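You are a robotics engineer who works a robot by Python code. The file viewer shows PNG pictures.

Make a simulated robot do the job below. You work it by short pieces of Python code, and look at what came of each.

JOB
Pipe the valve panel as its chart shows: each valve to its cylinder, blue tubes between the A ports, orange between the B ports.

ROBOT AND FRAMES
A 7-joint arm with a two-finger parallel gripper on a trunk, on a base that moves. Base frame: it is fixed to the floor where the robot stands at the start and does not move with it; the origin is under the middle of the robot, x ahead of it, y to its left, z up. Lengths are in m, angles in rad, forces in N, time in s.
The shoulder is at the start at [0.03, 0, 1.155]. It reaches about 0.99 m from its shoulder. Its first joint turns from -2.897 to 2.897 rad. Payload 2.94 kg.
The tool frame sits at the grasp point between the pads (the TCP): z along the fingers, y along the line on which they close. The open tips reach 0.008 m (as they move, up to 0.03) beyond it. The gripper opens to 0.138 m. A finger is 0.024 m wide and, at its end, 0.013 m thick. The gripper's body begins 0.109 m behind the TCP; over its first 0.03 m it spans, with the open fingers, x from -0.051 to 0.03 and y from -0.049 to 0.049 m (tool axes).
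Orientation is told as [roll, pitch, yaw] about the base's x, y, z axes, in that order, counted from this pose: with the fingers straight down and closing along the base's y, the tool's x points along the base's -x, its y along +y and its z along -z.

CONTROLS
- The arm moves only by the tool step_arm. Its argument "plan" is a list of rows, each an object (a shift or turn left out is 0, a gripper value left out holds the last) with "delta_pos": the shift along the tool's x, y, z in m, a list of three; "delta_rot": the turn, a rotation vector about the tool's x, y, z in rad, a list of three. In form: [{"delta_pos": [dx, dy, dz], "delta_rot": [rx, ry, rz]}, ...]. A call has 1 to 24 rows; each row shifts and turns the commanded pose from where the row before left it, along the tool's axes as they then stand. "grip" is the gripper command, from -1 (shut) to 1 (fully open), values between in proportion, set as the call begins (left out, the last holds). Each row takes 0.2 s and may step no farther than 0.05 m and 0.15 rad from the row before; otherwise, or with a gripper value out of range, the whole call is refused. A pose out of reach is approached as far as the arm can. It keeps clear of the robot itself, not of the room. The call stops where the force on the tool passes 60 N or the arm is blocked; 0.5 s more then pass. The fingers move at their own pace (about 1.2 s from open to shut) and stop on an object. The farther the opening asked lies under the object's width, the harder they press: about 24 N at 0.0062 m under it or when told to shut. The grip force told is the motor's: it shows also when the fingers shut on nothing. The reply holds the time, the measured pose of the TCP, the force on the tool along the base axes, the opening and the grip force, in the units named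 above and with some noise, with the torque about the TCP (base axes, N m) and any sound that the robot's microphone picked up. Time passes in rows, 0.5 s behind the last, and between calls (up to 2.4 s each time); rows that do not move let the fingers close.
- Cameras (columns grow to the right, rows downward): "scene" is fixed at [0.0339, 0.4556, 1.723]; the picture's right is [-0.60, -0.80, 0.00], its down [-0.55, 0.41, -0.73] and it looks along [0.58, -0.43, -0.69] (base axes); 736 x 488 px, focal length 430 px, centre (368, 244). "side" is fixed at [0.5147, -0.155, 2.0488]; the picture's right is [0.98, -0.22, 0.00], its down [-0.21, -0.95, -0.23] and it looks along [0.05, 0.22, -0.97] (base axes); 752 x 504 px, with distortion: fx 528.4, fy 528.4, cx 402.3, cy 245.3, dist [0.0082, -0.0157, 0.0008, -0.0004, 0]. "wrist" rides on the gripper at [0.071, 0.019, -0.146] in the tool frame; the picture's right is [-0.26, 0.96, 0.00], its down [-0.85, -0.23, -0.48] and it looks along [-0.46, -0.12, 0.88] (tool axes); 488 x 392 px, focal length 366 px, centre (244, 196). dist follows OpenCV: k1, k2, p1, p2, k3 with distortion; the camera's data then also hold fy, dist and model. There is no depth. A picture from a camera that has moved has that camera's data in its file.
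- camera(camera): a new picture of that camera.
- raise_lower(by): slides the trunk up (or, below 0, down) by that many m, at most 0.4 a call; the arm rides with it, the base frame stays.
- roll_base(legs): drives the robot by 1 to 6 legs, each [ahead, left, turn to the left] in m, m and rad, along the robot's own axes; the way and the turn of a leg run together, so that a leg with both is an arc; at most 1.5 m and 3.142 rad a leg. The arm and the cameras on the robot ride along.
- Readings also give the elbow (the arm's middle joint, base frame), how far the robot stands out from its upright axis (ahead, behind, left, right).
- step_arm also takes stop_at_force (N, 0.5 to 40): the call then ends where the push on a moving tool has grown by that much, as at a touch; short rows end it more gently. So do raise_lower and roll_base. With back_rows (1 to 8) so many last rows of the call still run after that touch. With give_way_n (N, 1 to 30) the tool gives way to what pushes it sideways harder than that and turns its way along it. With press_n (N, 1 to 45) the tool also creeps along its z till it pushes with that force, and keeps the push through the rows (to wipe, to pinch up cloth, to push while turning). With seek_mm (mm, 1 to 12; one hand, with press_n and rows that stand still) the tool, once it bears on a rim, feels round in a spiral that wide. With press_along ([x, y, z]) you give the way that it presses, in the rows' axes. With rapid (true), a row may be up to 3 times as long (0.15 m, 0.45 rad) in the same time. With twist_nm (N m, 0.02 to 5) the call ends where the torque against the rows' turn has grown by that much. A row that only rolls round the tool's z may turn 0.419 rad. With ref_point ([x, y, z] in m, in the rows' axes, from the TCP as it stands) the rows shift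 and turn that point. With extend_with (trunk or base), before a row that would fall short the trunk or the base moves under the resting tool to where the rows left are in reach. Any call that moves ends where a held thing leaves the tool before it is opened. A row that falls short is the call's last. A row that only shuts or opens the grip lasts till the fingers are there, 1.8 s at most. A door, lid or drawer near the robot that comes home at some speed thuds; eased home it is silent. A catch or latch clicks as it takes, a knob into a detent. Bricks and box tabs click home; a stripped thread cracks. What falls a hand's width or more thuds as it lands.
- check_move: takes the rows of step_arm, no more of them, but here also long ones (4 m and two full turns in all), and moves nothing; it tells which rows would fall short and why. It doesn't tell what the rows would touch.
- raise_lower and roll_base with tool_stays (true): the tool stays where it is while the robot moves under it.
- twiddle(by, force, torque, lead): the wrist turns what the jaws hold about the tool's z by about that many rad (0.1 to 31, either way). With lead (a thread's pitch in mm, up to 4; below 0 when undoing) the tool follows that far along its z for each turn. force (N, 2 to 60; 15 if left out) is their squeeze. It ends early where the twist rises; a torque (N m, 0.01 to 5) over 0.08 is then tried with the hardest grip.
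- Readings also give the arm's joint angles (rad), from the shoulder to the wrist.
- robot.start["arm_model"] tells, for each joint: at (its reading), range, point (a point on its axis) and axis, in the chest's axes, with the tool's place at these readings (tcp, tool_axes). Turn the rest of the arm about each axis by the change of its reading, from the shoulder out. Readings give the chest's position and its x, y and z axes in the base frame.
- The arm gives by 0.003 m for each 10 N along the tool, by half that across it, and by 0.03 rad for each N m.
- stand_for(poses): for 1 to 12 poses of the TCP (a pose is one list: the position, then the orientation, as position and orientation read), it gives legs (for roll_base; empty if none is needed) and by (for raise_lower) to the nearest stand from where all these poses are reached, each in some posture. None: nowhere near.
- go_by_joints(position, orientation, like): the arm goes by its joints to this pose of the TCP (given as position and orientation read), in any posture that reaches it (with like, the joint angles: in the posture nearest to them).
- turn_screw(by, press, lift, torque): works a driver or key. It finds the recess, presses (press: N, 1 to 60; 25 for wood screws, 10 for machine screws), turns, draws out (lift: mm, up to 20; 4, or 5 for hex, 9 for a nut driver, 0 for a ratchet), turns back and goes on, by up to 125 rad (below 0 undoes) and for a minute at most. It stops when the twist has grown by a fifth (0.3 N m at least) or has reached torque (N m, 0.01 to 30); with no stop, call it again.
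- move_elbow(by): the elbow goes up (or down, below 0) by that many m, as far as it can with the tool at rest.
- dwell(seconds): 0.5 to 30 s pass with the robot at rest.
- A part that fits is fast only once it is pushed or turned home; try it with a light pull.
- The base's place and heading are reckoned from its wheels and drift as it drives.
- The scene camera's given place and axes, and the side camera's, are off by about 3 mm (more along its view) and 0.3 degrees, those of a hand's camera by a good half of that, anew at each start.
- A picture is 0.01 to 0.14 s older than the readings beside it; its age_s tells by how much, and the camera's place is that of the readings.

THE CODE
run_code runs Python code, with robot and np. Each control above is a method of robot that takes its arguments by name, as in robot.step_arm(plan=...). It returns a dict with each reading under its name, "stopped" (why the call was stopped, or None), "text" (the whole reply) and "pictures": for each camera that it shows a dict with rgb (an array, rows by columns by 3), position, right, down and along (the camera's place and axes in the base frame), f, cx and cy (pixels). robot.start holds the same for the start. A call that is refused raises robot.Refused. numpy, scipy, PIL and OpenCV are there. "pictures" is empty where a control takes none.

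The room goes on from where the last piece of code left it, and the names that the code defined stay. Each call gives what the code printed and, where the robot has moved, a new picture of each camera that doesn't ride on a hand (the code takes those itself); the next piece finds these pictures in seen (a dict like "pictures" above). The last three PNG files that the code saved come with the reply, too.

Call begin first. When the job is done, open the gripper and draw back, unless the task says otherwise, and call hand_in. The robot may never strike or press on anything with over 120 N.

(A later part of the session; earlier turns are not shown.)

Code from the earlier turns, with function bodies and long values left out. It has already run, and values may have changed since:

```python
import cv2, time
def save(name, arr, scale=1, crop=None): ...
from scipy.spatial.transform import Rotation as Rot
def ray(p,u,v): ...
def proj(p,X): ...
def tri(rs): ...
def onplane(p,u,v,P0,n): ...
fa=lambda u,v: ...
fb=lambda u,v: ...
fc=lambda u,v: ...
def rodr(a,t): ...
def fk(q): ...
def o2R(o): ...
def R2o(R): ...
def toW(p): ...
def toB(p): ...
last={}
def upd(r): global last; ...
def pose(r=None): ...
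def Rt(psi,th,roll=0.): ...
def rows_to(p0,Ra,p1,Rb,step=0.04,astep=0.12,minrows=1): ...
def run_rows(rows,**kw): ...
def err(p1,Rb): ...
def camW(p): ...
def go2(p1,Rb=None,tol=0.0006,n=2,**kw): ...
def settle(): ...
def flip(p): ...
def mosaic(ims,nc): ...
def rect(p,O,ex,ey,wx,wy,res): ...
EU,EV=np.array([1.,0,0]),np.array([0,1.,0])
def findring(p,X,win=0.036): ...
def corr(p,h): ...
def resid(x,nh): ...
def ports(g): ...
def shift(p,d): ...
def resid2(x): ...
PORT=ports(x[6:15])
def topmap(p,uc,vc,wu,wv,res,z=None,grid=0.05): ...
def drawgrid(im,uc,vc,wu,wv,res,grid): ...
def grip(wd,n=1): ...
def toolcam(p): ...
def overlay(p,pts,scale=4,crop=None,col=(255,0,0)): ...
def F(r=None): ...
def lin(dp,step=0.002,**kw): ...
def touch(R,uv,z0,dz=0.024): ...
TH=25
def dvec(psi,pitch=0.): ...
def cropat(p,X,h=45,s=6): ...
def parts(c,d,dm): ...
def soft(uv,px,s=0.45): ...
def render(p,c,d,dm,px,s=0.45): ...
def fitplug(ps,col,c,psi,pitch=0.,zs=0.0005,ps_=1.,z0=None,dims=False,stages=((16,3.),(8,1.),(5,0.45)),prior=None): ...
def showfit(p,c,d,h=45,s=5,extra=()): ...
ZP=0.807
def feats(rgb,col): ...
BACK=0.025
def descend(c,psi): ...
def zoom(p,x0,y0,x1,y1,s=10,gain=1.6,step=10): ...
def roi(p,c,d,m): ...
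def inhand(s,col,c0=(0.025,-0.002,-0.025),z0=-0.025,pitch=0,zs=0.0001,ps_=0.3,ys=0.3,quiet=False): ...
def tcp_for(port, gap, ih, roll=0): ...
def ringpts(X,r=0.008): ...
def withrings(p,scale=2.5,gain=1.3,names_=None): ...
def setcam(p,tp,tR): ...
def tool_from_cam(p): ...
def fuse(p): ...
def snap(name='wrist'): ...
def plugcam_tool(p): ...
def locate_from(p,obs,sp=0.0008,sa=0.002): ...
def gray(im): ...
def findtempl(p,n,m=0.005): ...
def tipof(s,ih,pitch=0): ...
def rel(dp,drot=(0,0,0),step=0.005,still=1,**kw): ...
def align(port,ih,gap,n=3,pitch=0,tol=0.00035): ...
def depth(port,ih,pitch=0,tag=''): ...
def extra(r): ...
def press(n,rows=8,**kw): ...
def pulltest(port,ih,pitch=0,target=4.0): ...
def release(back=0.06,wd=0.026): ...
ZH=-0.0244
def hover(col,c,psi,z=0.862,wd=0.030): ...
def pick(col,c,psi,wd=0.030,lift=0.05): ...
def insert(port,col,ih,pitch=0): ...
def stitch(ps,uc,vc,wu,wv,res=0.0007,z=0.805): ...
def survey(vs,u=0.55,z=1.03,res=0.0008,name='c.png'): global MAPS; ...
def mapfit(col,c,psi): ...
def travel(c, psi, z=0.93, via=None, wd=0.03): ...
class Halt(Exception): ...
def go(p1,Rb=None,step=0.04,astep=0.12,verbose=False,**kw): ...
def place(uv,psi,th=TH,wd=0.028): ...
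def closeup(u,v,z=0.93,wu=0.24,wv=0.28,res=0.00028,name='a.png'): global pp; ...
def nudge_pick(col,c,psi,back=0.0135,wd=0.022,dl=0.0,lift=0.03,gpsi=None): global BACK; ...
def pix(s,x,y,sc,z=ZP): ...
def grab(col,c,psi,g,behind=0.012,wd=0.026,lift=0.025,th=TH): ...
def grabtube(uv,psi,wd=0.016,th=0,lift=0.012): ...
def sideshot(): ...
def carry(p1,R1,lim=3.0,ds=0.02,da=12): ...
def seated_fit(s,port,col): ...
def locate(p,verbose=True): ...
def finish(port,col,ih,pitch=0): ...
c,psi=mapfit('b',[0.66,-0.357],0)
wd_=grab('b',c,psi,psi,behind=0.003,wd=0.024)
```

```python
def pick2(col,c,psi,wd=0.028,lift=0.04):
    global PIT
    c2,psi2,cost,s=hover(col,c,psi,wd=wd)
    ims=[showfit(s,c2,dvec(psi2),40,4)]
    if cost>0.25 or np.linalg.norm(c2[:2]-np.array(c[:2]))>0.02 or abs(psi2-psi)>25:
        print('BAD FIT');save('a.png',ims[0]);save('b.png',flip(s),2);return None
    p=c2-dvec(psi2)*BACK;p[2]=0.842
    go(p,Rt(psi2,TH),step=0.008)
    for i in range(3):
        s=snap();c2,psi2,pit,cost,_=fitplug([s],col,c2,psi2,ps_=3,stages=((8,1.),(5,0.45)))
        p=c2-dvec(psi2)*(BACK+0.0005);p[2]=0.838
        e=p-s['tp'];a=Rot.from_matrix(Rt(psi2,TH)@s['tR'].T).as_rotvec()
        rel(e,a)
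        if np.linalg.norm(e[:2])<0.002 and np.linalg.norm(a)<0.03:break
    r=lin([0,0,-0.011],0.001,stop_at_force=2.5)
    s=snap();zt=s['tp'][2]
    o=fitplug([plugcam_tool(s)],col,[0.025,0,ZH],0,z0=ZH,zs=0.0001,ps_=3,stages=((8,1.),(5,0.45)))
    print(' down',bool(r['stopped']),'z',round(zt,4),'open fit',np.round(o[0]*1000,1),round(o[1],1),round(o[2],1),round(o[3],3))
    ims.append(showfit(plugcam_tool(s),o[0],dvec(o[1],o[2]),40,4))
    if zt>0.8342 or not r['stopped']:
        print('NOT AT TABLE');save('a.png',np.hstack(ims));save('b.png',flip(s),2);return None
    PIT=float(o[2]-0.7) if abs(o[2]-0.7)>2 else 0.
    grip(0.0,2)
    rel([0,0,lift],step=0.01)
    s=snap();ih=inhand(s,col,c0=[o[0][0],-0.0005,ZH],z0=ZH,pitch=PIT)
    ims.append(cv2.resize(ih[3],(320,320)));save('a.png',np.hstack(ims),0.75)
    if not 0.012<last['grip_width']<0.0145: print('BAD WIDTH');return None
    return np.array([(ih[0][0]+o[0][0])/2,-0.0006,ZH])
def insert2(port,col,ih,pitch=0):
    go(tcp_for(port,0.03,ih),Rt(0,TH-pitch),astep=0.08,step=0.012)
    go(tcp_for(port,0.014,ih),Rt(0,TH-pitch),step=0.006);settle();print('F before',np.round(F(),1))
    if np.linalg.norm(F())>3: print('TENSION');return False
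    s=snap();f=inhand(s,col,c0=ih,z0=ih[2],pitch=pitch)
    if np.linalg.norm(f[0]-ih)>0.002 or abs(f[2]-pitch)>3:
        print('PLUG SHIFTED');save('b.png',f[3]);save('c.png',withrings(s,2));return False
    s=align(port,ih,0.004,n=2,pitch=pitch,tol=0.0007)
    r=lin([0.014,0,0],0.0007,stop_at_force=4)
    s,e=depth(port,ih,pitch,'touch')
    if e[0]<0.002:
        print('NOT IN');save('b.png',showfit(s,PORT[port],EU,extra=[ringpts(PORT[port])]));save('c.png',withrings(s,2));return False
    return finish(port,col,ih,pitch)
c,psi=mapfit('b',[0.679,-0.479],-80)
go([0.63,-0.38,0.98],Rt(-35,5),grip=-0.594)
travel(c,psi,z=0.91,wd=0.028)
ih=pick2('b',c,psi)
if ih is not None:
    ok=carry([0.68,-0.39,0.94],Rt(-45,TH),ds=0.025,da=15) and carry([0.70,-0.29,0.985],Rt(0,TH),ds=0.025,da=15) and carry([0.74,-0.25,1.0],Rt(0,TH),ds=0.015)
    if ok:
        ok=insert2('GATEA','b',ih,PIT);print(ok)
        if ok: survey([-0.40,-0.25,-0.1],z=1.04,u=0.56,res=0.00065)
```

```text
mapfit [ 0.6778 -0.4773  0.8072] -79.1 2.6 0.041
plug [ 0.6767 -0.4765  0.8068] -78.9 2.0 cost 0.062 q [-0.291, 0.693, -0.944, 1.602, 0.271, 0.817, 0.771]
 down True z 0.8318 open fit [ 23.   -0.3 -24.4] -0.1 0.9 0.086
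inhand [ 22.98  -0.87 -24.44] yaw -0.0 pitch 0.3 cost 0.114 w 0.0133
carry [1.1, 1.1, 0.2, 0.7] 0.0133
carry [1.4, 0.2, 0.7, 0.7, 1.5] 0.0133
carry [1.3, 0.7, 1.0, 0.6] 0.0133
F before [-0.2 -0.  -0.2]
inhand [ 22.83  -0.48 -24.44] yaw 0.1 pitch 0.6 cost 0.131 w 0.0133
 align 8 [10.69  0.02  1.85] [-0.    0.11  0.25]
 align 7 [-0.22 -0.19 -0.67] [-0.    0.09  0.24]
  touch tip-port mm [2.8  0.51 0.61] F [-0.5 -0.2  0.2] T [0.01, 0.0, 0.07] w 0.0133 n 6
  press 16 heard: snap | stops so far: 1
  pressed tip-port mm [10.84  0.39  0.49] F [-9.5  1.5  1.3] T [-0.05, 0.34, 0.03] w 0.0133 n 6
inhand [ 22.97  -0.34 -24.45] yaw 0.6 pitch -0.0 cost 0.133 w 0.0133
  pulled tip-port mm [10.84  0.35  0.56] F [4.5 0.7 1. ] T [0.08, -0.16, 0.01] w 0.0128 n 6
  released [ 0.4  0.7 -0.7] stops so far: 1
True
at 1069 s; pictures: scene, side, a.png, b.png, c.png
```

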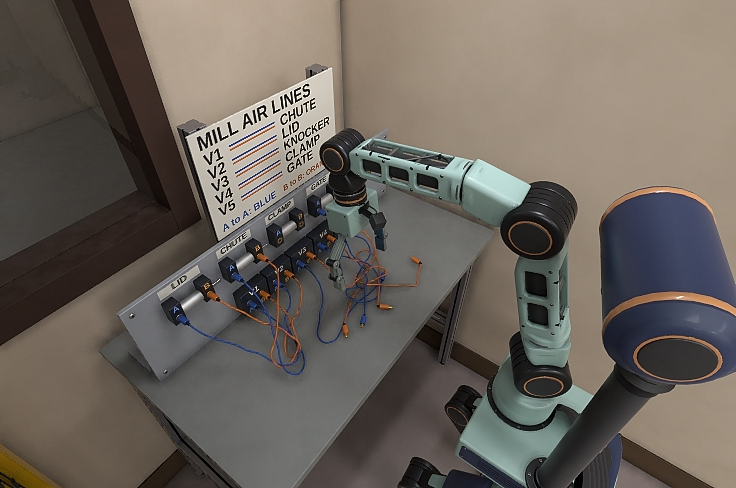

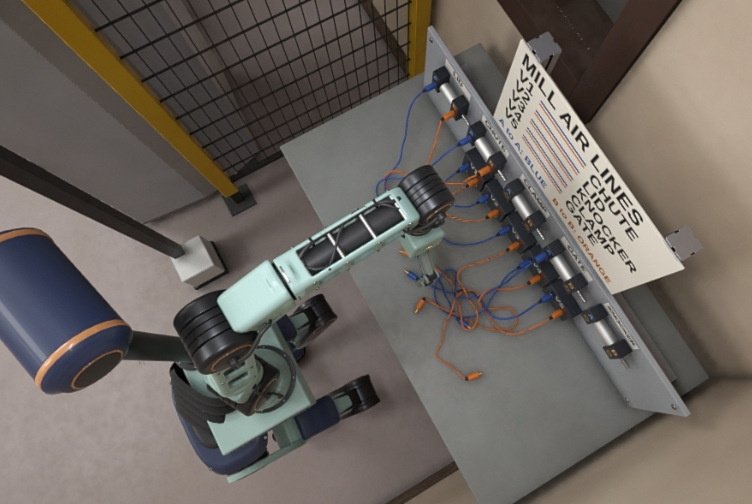

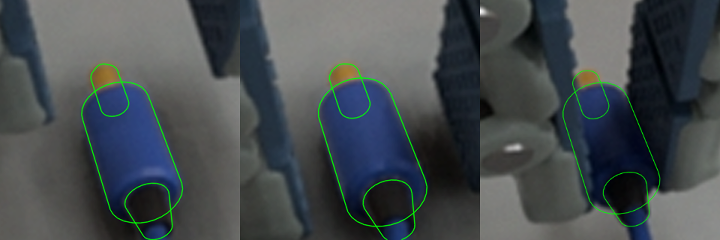

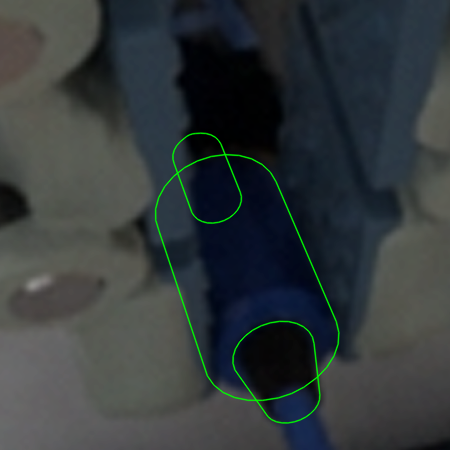

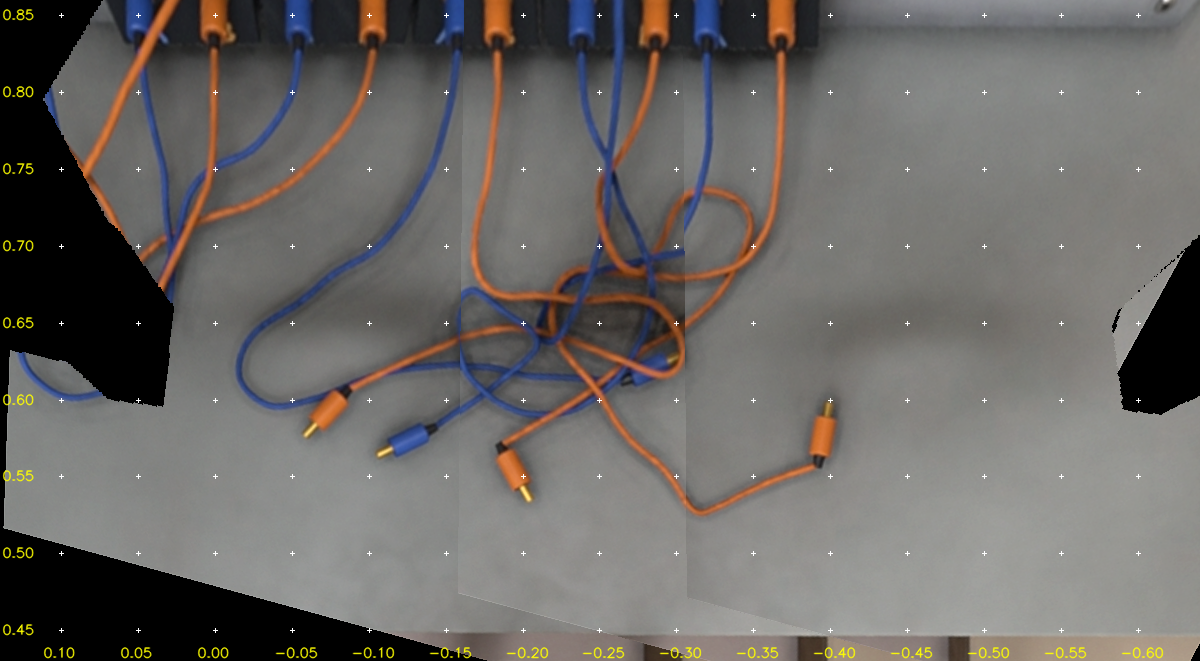

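```python
c,psi=mapfit('o',[0.589,-0.397],-6)
go([0.57,-0.33,1.0],Rt(0,0),grip=-0.594)
travel(c,psi,z=0.91,wd=0.028)
ih=pick2('o',c,psi)
if ih is not None:
    ok=carry([0.65,-0.36,0.96],Rt(-5,TH),ds=0.03,da=15) and carry([0.735,-0.33,1.0],Rt(0,TH),ds=0.018)
    if ok:
        ok=insert2('GATEB','o',ih,PIT);print(ok)
        if ok: survey([-0.33,-0.2,-0.07],z=1.04,u=0.56,res=0.00055)
```

```text
mapfit [ 0.5874 -0.3969  0.8073] -10.5 0.5 0.037
plug [ 0.5874 -0.397   0.8079] -9.5 2.3 cost 0.094 q [0.023, 0.119, -0.641, 2.187, 0.543, 0.527, -0.892]
 down True z 0.832 open fit [ 24.7  -0.2 -24.4] 0.1 1.9 0.101
inhand [ 24.94  -0.9  -24.43] yaw -0.3 pitch 0.7 cost 0.127 w 0.0131
carry [0.8, 1.6, 0.7, 0.2, 0.6] 0.0131
carry [1.1, 1.5, 0.6, 0.2, 1.3, 1.1] 0.0131
F before [-0.3 -0.1 -0.1]
inhand [ 25.36  -0.83 -24.41] yaw -0.3 pitch 0.9 cost 0.108 w 0.0131
 align 5 [10.36  0.03 -0.38] [ 0.   -0.13  0.08]
 align 5 [-0.11 -0.6   0.86] [ 0.   -0.1   0.02]
 align 5 [ 0.25  0.78 -0.41] [ 0.   -0.07  0.04]
  touch tip-port mm [2.43 0.44 0.76] F [-0.5  1.7 -0.4] T [-0.02, 0.02, 0.04] w 0.0131 n 4
  press 16 heard: snap | stops so far: 1
  pressed tip-port mm [10.57  0.18  0.64] F [-9.4  2.7 -0. ] T [-0.03, 0.3, 0.1] w 0.0126 n 4
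inhand [ 25.38  -0.41 -24.43] yaw 0.6 pitch 0.3 cost 0.133 w 0.0126
  pulled tip-port mm [10.58  0.19  0.71] F [ 3.3 -0.  -0.3] T [-0.01, -0.08, -0.02] w 0.0126 n 4
  released [-0.3 -1.  -0.2] stops so far: 1
True
at 1112 s; pictures: scene, side, a.png, b.png, c.png
```

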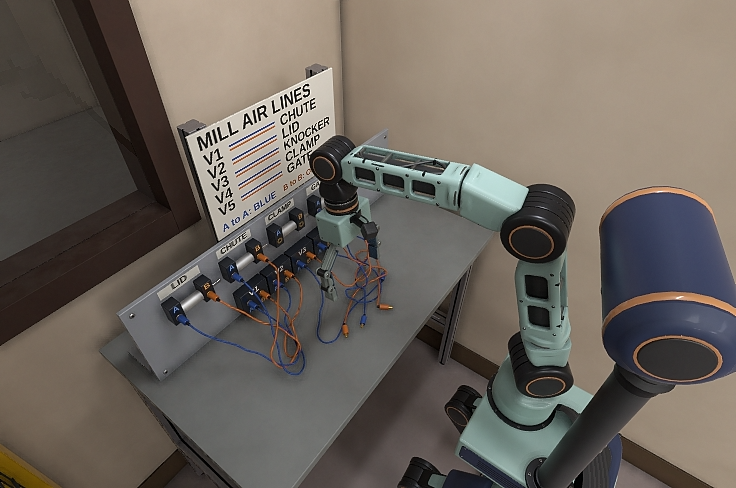

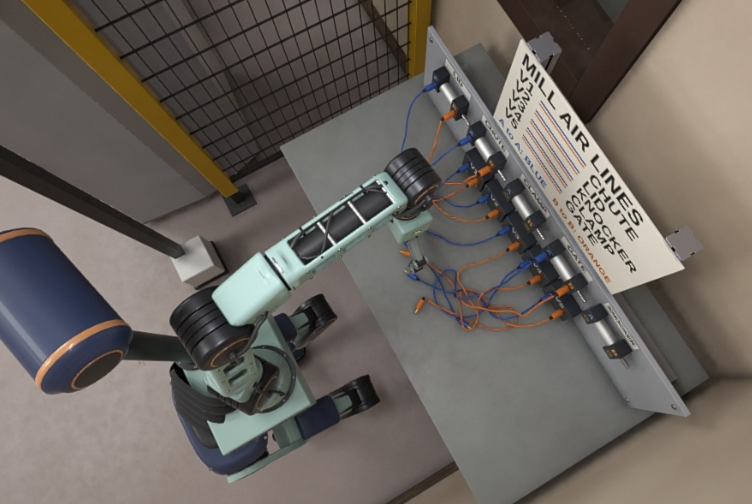

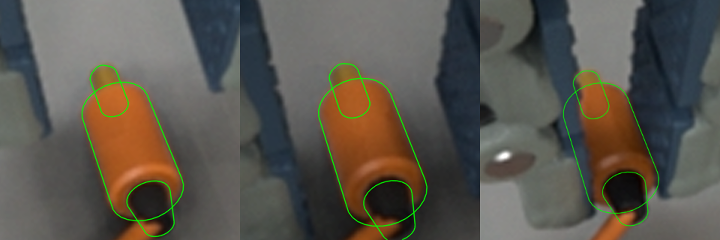

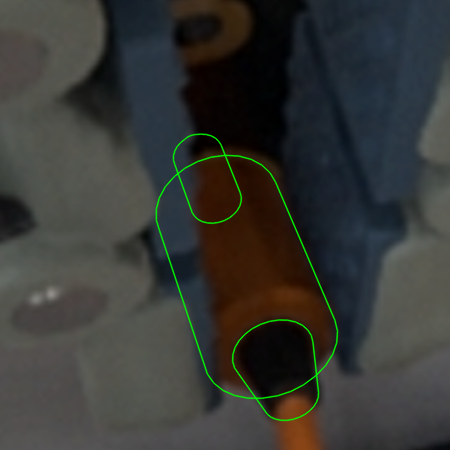

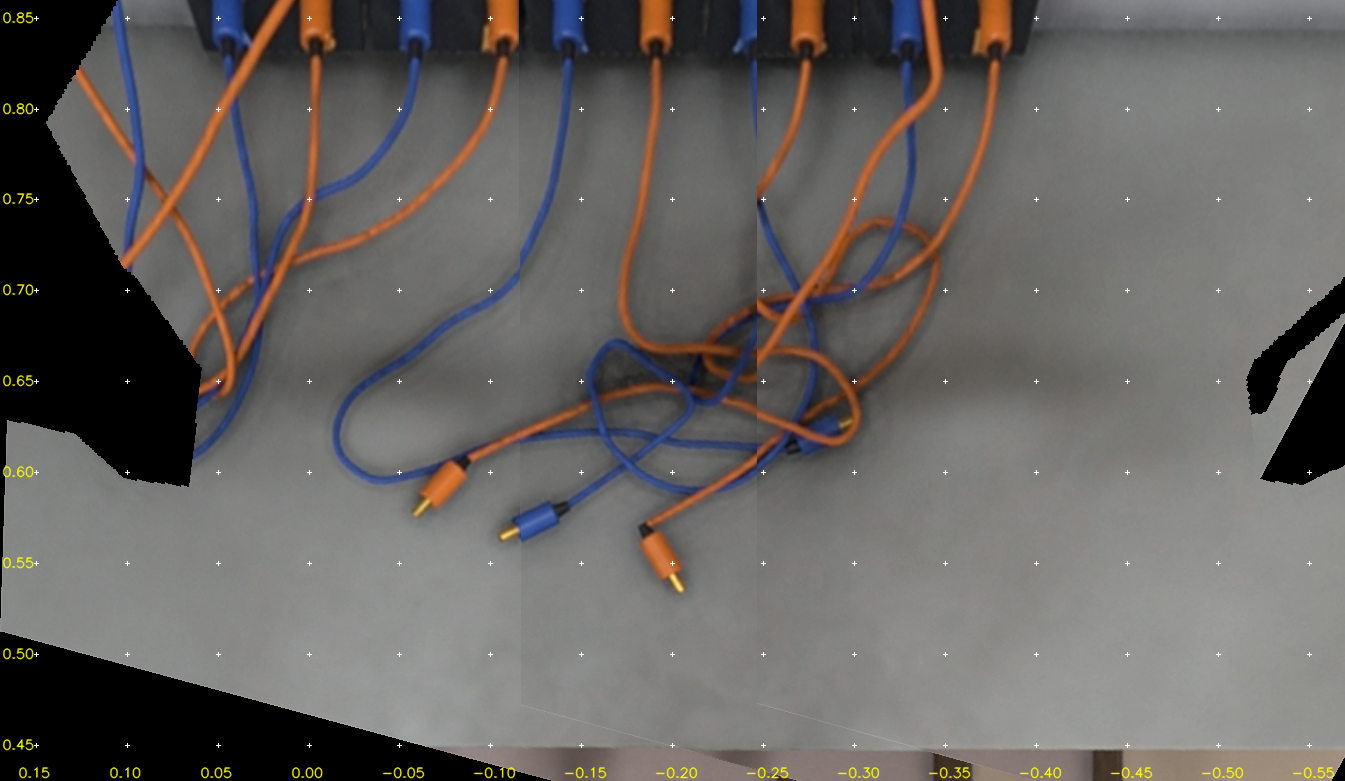

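```python
c,psi=mapfit('o',[0.543,-0.2],-150)
go([0.54,-0.17,0.97],Rt(10,5),grip=-0.5)
go([0.545,-0.2,0.91],Rt(psi+180,10))
print(last['joint angles'])
wd_=grab('o',c,psi,psi+180,behind=0.010,wd=0.026)
print(last['joint angles'])
if wd_>0.011:
    ok=carry([0.515,-0.27,0.862],Rt(45,TH),lim=3.5,ds=0.02) and carry([0.51,-0.40,0.856],Rt(62,TH),lim=3.5,ds=0.015)
    print(last['joint angles'])
    save('b.png',snap('scene')['rgb'][220:370,290:460],4)
```

```text
mapfit [ 0.5437 -0.1996  0.8073] -149.8 2.8 0.065
[-0.435, -0.03, -0.602, 2.101, 0.108, 0.932, -0.752]
plug [ 0.5434 -0.201   0.8081] -149.64227235549953 -2.5778716379632174 0.054357701913836994
 down True [ 0.5418 -0.201   0.8316]
w 0.0131 [-0.494  -0.5796 -0.9   ]
[-0.41, -0.059, -0.723, 2.365, 0.517, 0.588, -1.241]
carry [1.3, 0.8, 1.0, 1.2] 0.0131
carry [0.4, 0.8, 1.0, 0.5, 1.0, 1.1, 1.0, 0.7, 1.1] 0.0131
[0.166, 0.457, -0.864, 1.887, 0.749, 1.3, -2.438]
at 1135 s; pictures: scene, side, a.png, b.png
```

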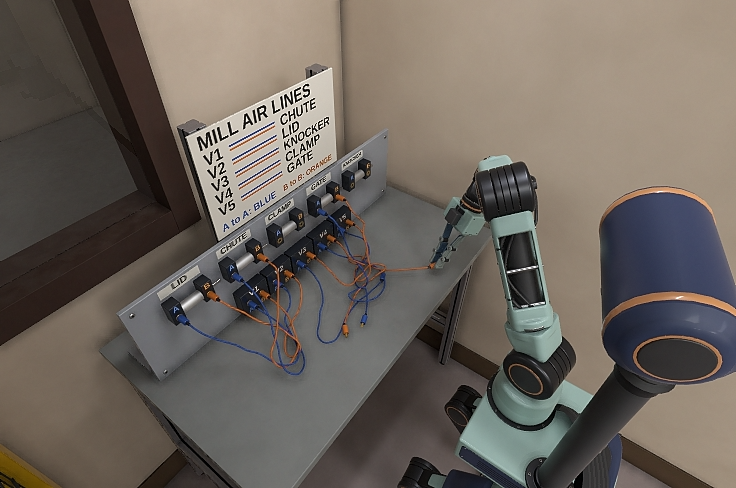

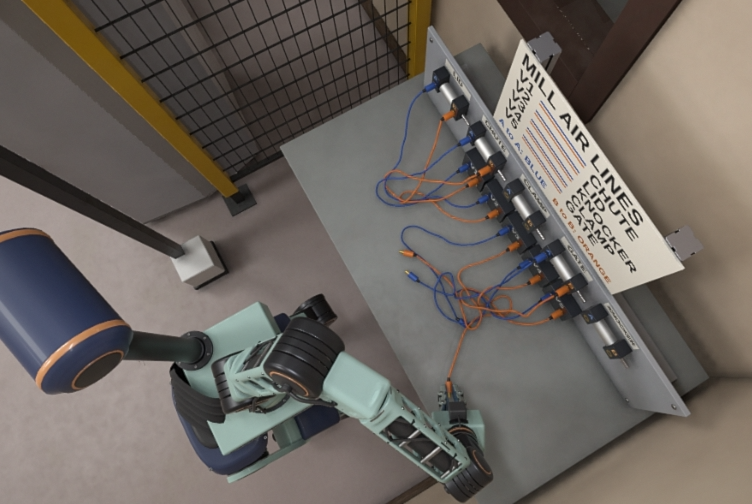

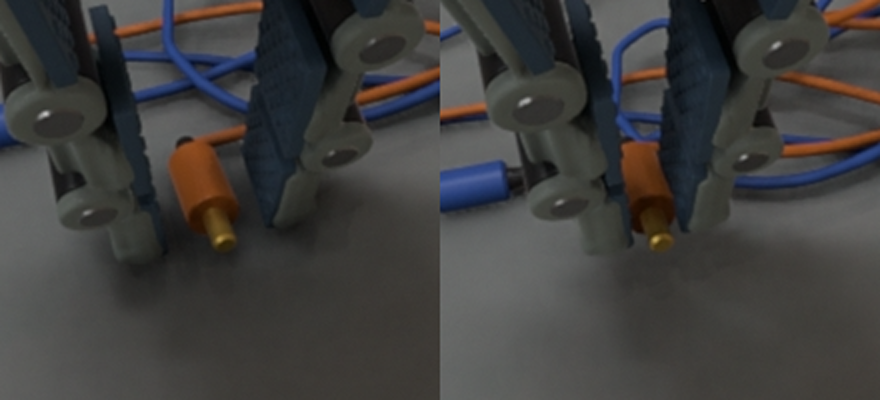

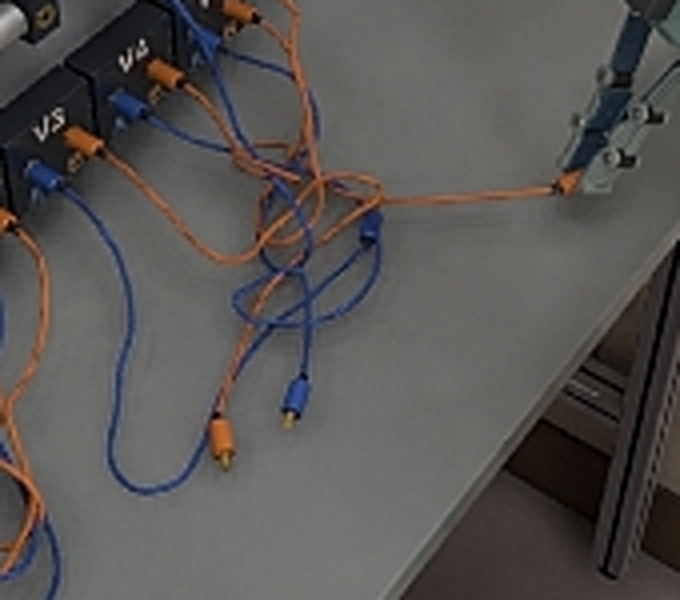

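```python
ok=carry([0.545,-0.42,0.852],Rt(65,TH),lim=3.5,ds=0.015)
place([0.545,-0.415],65,wd=0.03)
go([0.56,-0.36,0.96],Rt(30,5))
survey([-0.38,-0.24,-0.10],z=1.04,u=0.55,res=0.00055)
```

```text
carry [0.3, 0.9, 0.4] 0.0131
placed True [ 0.546  -0.4159  0.8311]
at 1152 s; pictures: scene, side, c.png
```

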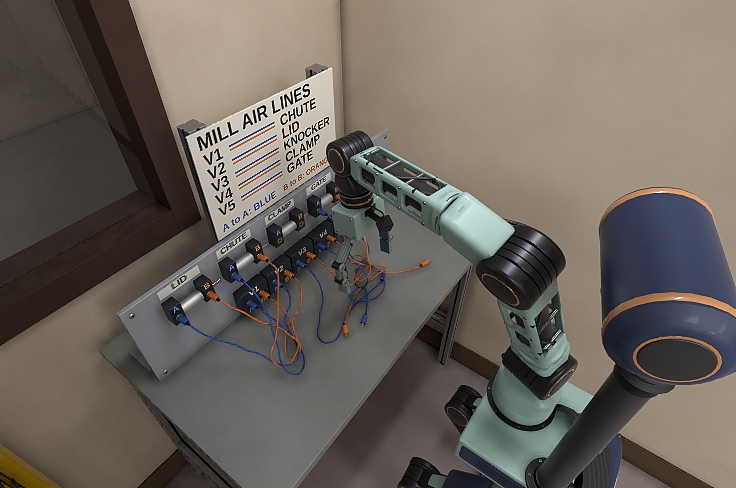

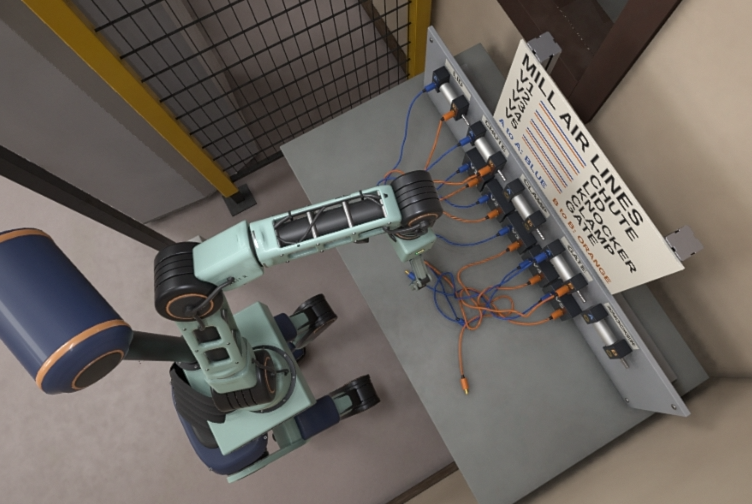

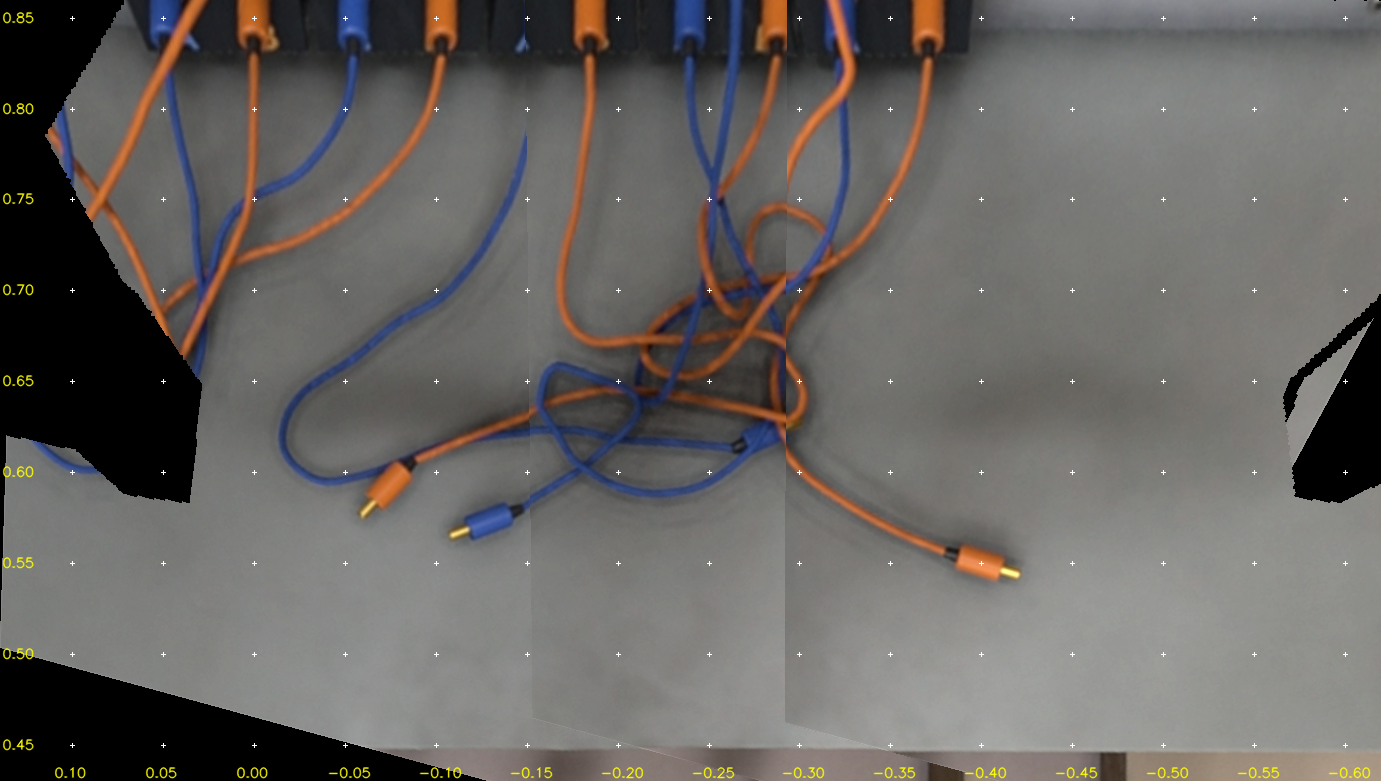

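```python
c,psi=mapfit('b',[0.569,-0.118],111)
go([0.56,-0.11,1.0],Rt(40,5),grip=-0.594)
travel(c,psi,z=0.91,via=[75],wd=0.028)
ih=pick2('b',c,psi)
if ih is not None:
    ok=carry([0.55,-0.12,1.0],Rt(105,TH),lim=3,ds=0.02)
    i1=snap('scene')['rgb'][220:380,290:450]
    if ok: ok=carry([0.515,-0.04,0.92],Rt(100,TH),lim=3,ds=0.02)
    i2=snap('scene')['rgb'][220:380,290:450]
    save('b.png',np.hstack([i1,i2]),3.5)
    s=snap();save('c.png',flip(s),1.2)
```

```text
mapfit [ 0.5685 -0.1172  0.807 ] 110.7 0.3 0.03
plug [ 0.5701 -0.1156  0.8058] 111.0 0.6 cost 0.064 q [-0.487, 0.482, -0.86, 1.824, 0.688, 1.384, -2.571]
 down True z 0.8323 open fit [ 21.7   0.7 -24.5] 0.2 -0.2 0.081
inhand [ 21.69  -0.61 -24.47] yaw 0.4 pitch -0.2 cost 0.086 w 0.0132
carry [0.9, 1.6, 0.5, 1.1, 0.9, 1.3, 1.2] 0.0132
carry [0.8, 1.3, 0.5, 0.7, 0.5, 0.7] 0.0132
at 1177 s; pictures: scene, side, a.png, b.png, c.png
```

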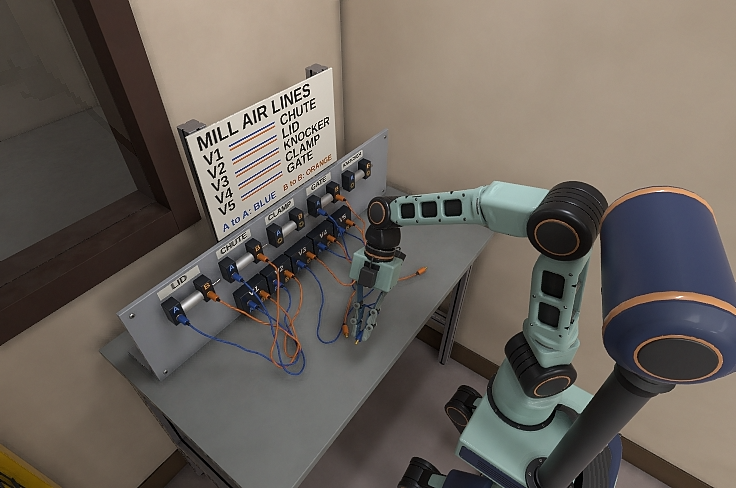

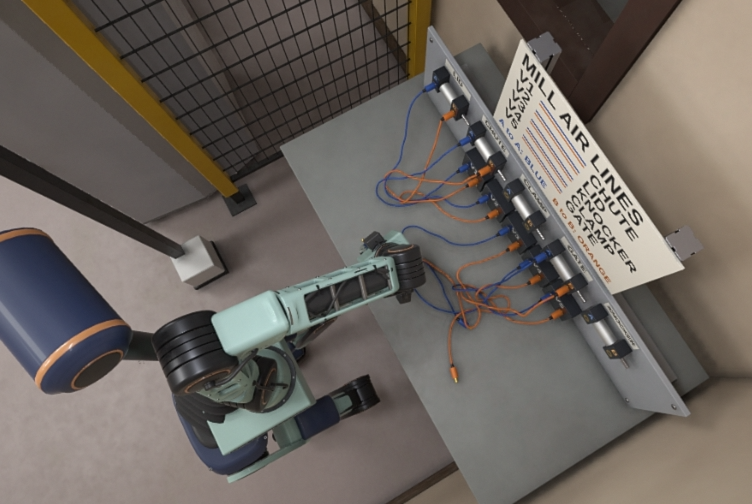

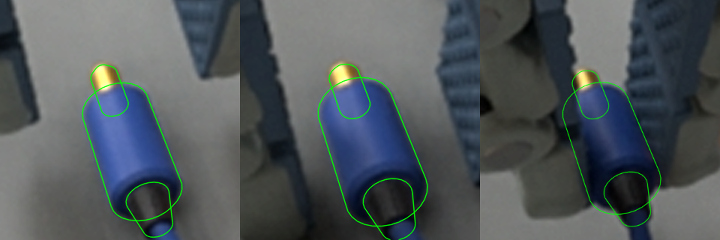

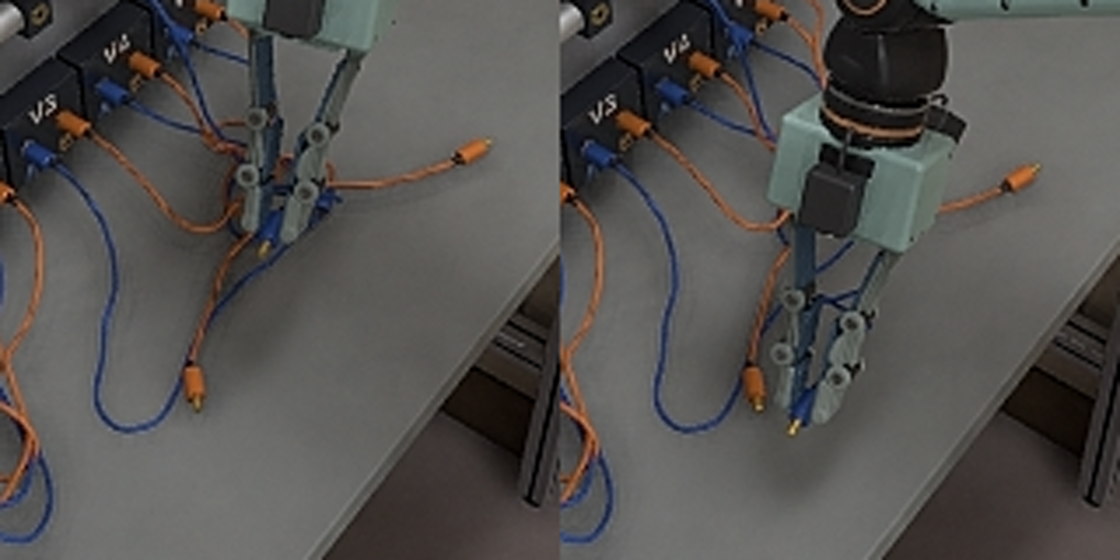

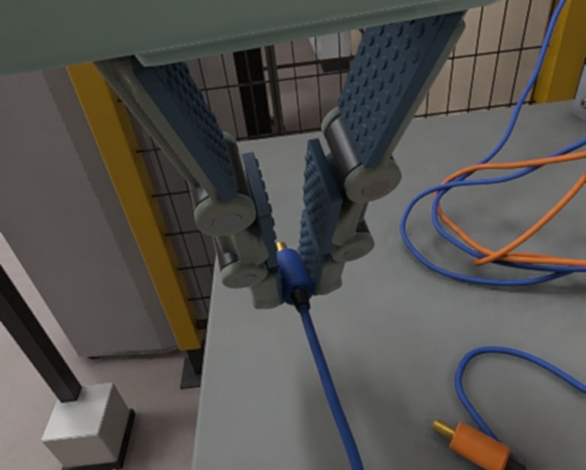

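```python
ok=carry([0.51,0.0,0.86],Rt(98,TH),lim=3,ds=0.02)
place([0.51,-0.003],98,wd=0.03)
go([0.53,-0.03,0.98],Rt(45,5))
survey([-0.05,-0.2,-0.34],z=1.04,u=0.55,res=0.00055)
```

```text
carry [0.7, 0.7, 0.9, 0.9] 0.0132
placed True [ 0.5082 -0.0029  0.8316]
at 1196 s; pictures: scene, side, c.png
```

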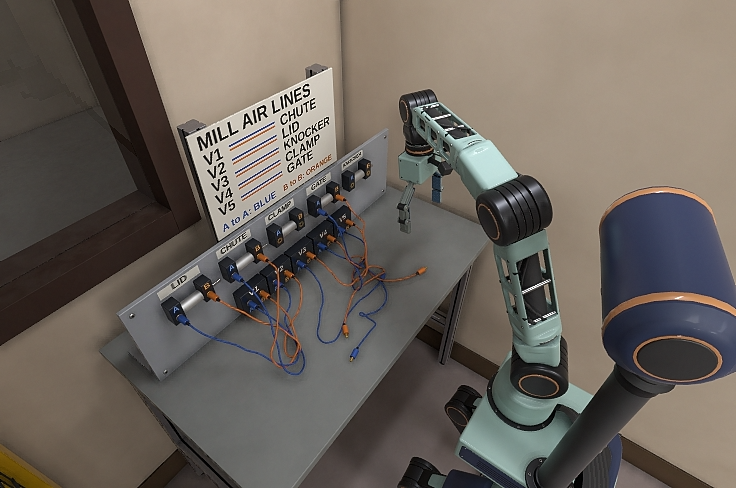

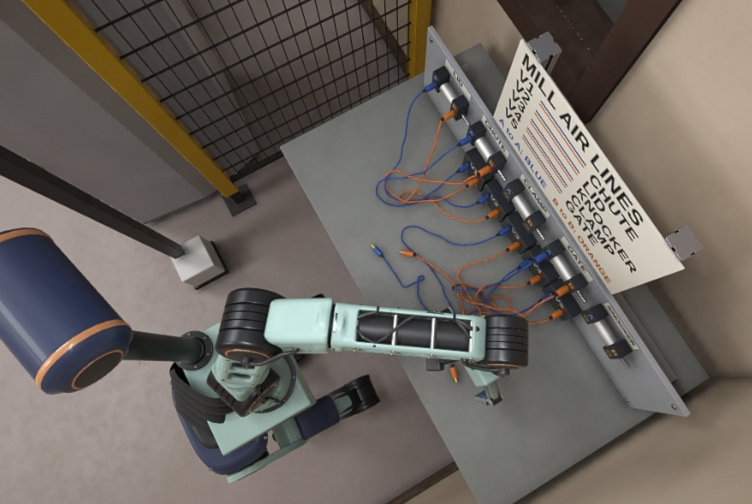

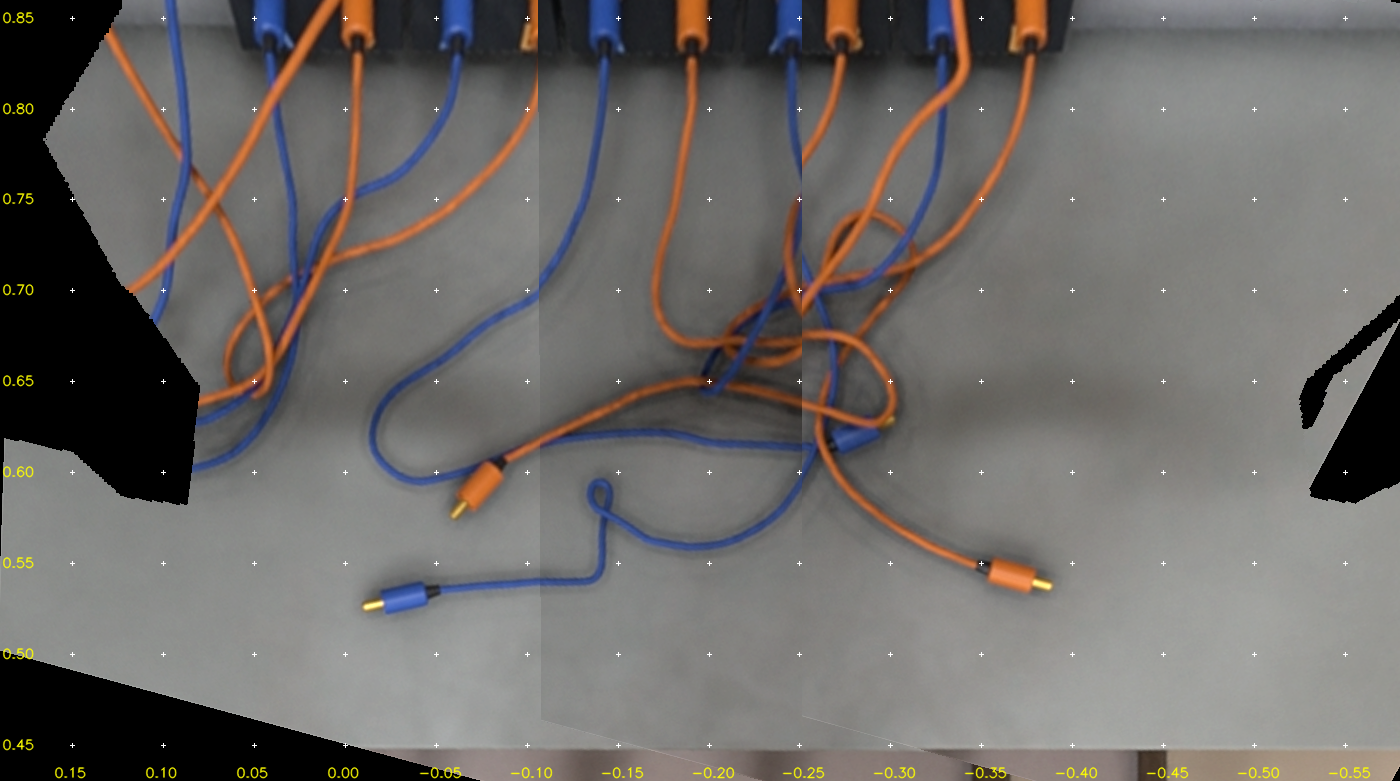

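```python
c,psi=mapfit('o',[0.584,-0.066],140)
go([0.57,-0.15,1.02],Rt(30,0),grip=-0.5)
go([0.58,-0.08,0.97],Rt(85,10))
go([0.595,-0.08,0.91],Rt(psi,TH))
print(last['joint angles'])
wd_=grab('o',c,psi,psi,behind=0.009,wd=0.022)
if wd_>0.011:
    ok=carry([0.575,-0.02,0.865],Rt(115,TH),lim=3.5,ds=0.015) and carry([0.555,0.08,0.86],Rt(105,TH),lim=3.5,ds=0.012)
    save('b.png',snap('side')['rgb'][200:360,360:580],3.5)
```

```text
mapfit [ 0.5831 -0.0657  0.8073] 139.1 -0.0 0.042
[-0.38, 0.487, -0.508, 1.546, 0.468, 1.555, -2.649]
plug [ 0.5832 -0.0634  0.8063] 138.6088387339565 1.5242886787793586 0.061037755221228444
 down True [ 0.5977 -0.0763  0.8335]
w 0.0137 [0.0593 0.191  0.1   ]
carry [0.9, 0.9, 0.7, 1.2, 0.5] 0.0137
carry [0.6, 0.8, 0.6, 0.4, 0.4, 1.2, 0.7, 0.9, 1.0] 0.0134
at 1223 s; pictures: scene, side, a.png, b.png
```

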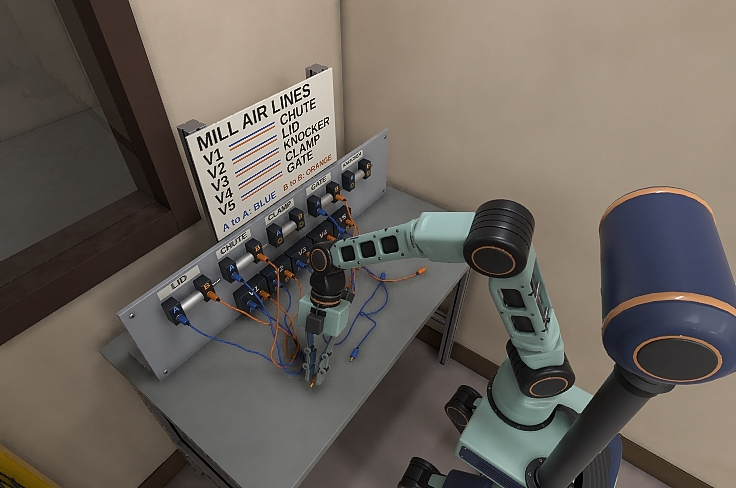

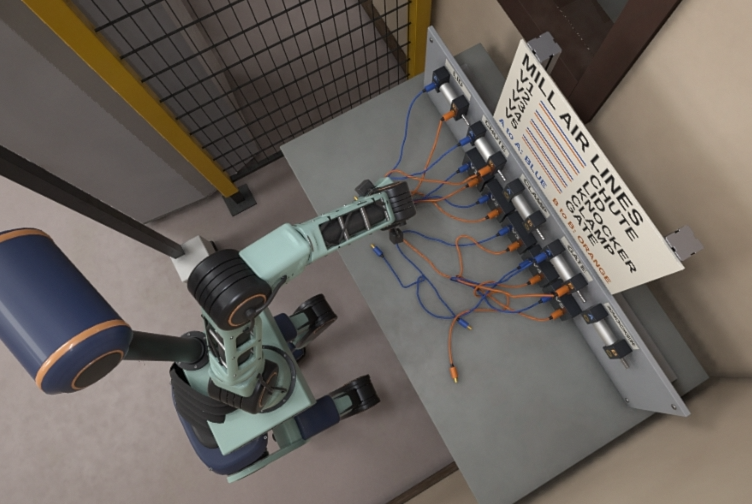

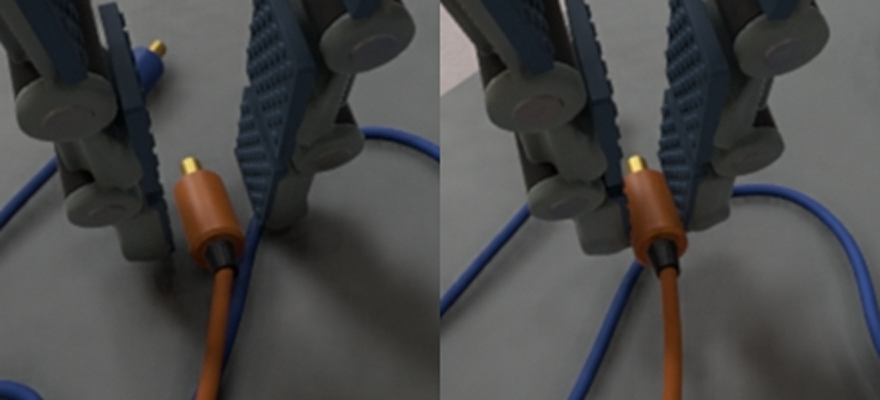

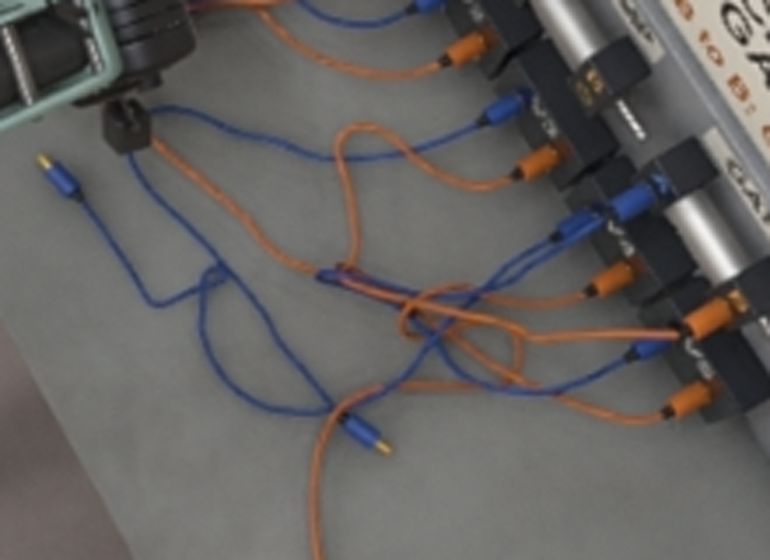

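```python
ok=carry([0.53,0.16,0.86],Rt(105,TH),lim=3.5,ds=0.012)
save('b.png',snap('side')['rgb'][200:360,360:580],3.5)
```

```text
carry [1.7, 0.8, 0.7, 1.5, 1.8, 0.7, 0.9, 2.0] 0.0134
at 1230 s; pictures: scene, side, b.png
```

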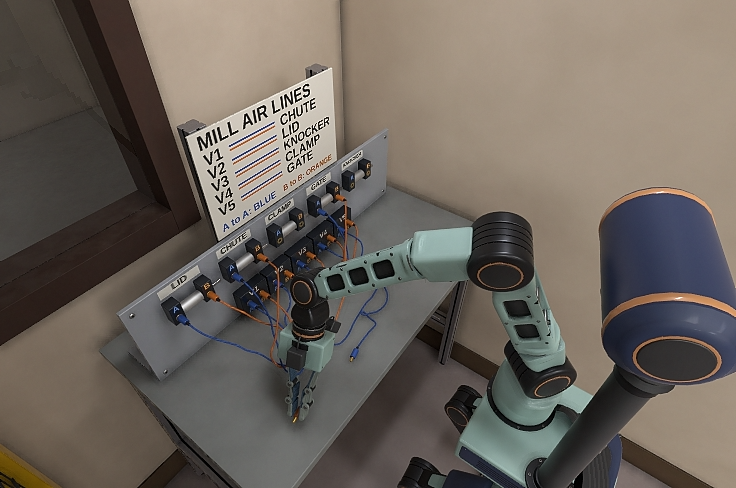

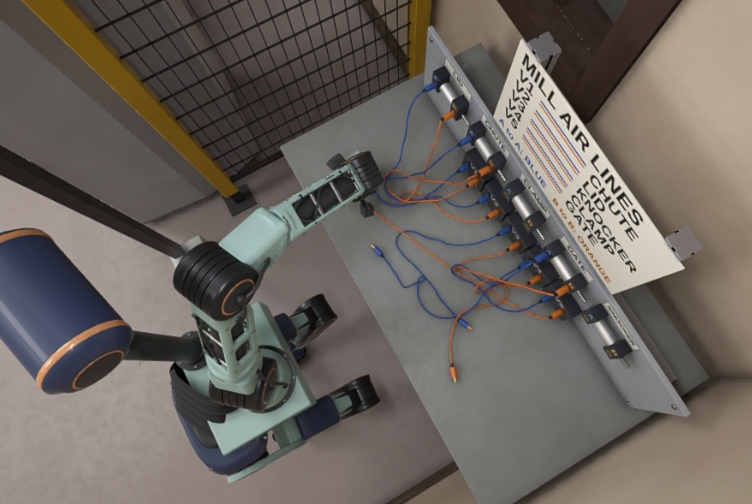

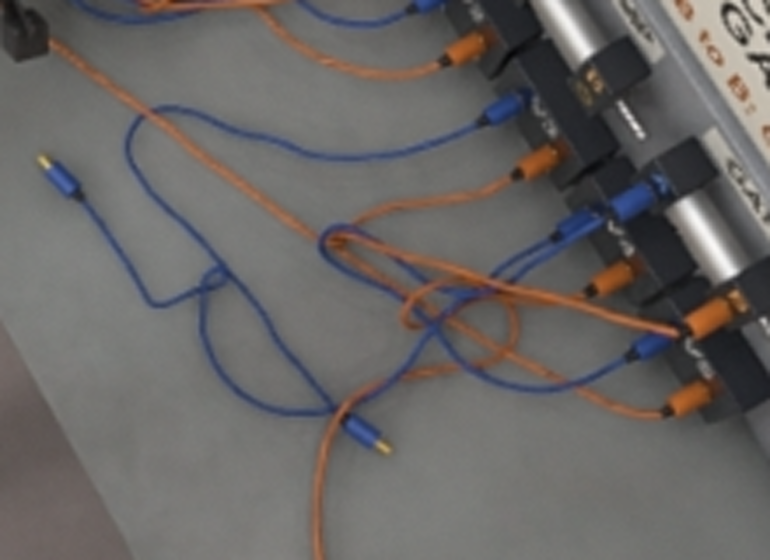

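```python
go([0.54,0.125,0.856],Rt(105,TH),step=0.01)
place([0.54,0.125],105,wd=0.034)
go([0.545,0.09,0.90],Rt(105,TH));settle();s=snap()
save('a.png',flip(s),1.2)
c,psi,pit,cost,_=fitplug([s],'o',[0.535,0.144,ZP],105,ps_=3);print(c,psi,pit,cost)
if cost<0.2:
    ih=pick2('o',c,psi)
    if ih is not None:
        ok=carry([0.575,0.02,0.95],Rt(70,TH),ds=0.03,da=15) and carry([0.60,-0.13,1.0],Rt(10,TH-8),ds=0.03,da=15) and carry([0.62,-0.30,1.01],Rt(-30,TH-8),ds=0.025,da=15)
        save('b.png',snap('scene')['rgb'][200:380,270:450],3.5)
```

```text
placed True [0.5418 0.1262 0.8334]
[0.5367 0.1433 0.806 ] 97.32392600543834 -45.18150036366553 231.04616298938086
at 1238 s; pictures: scene, side, a.png
```

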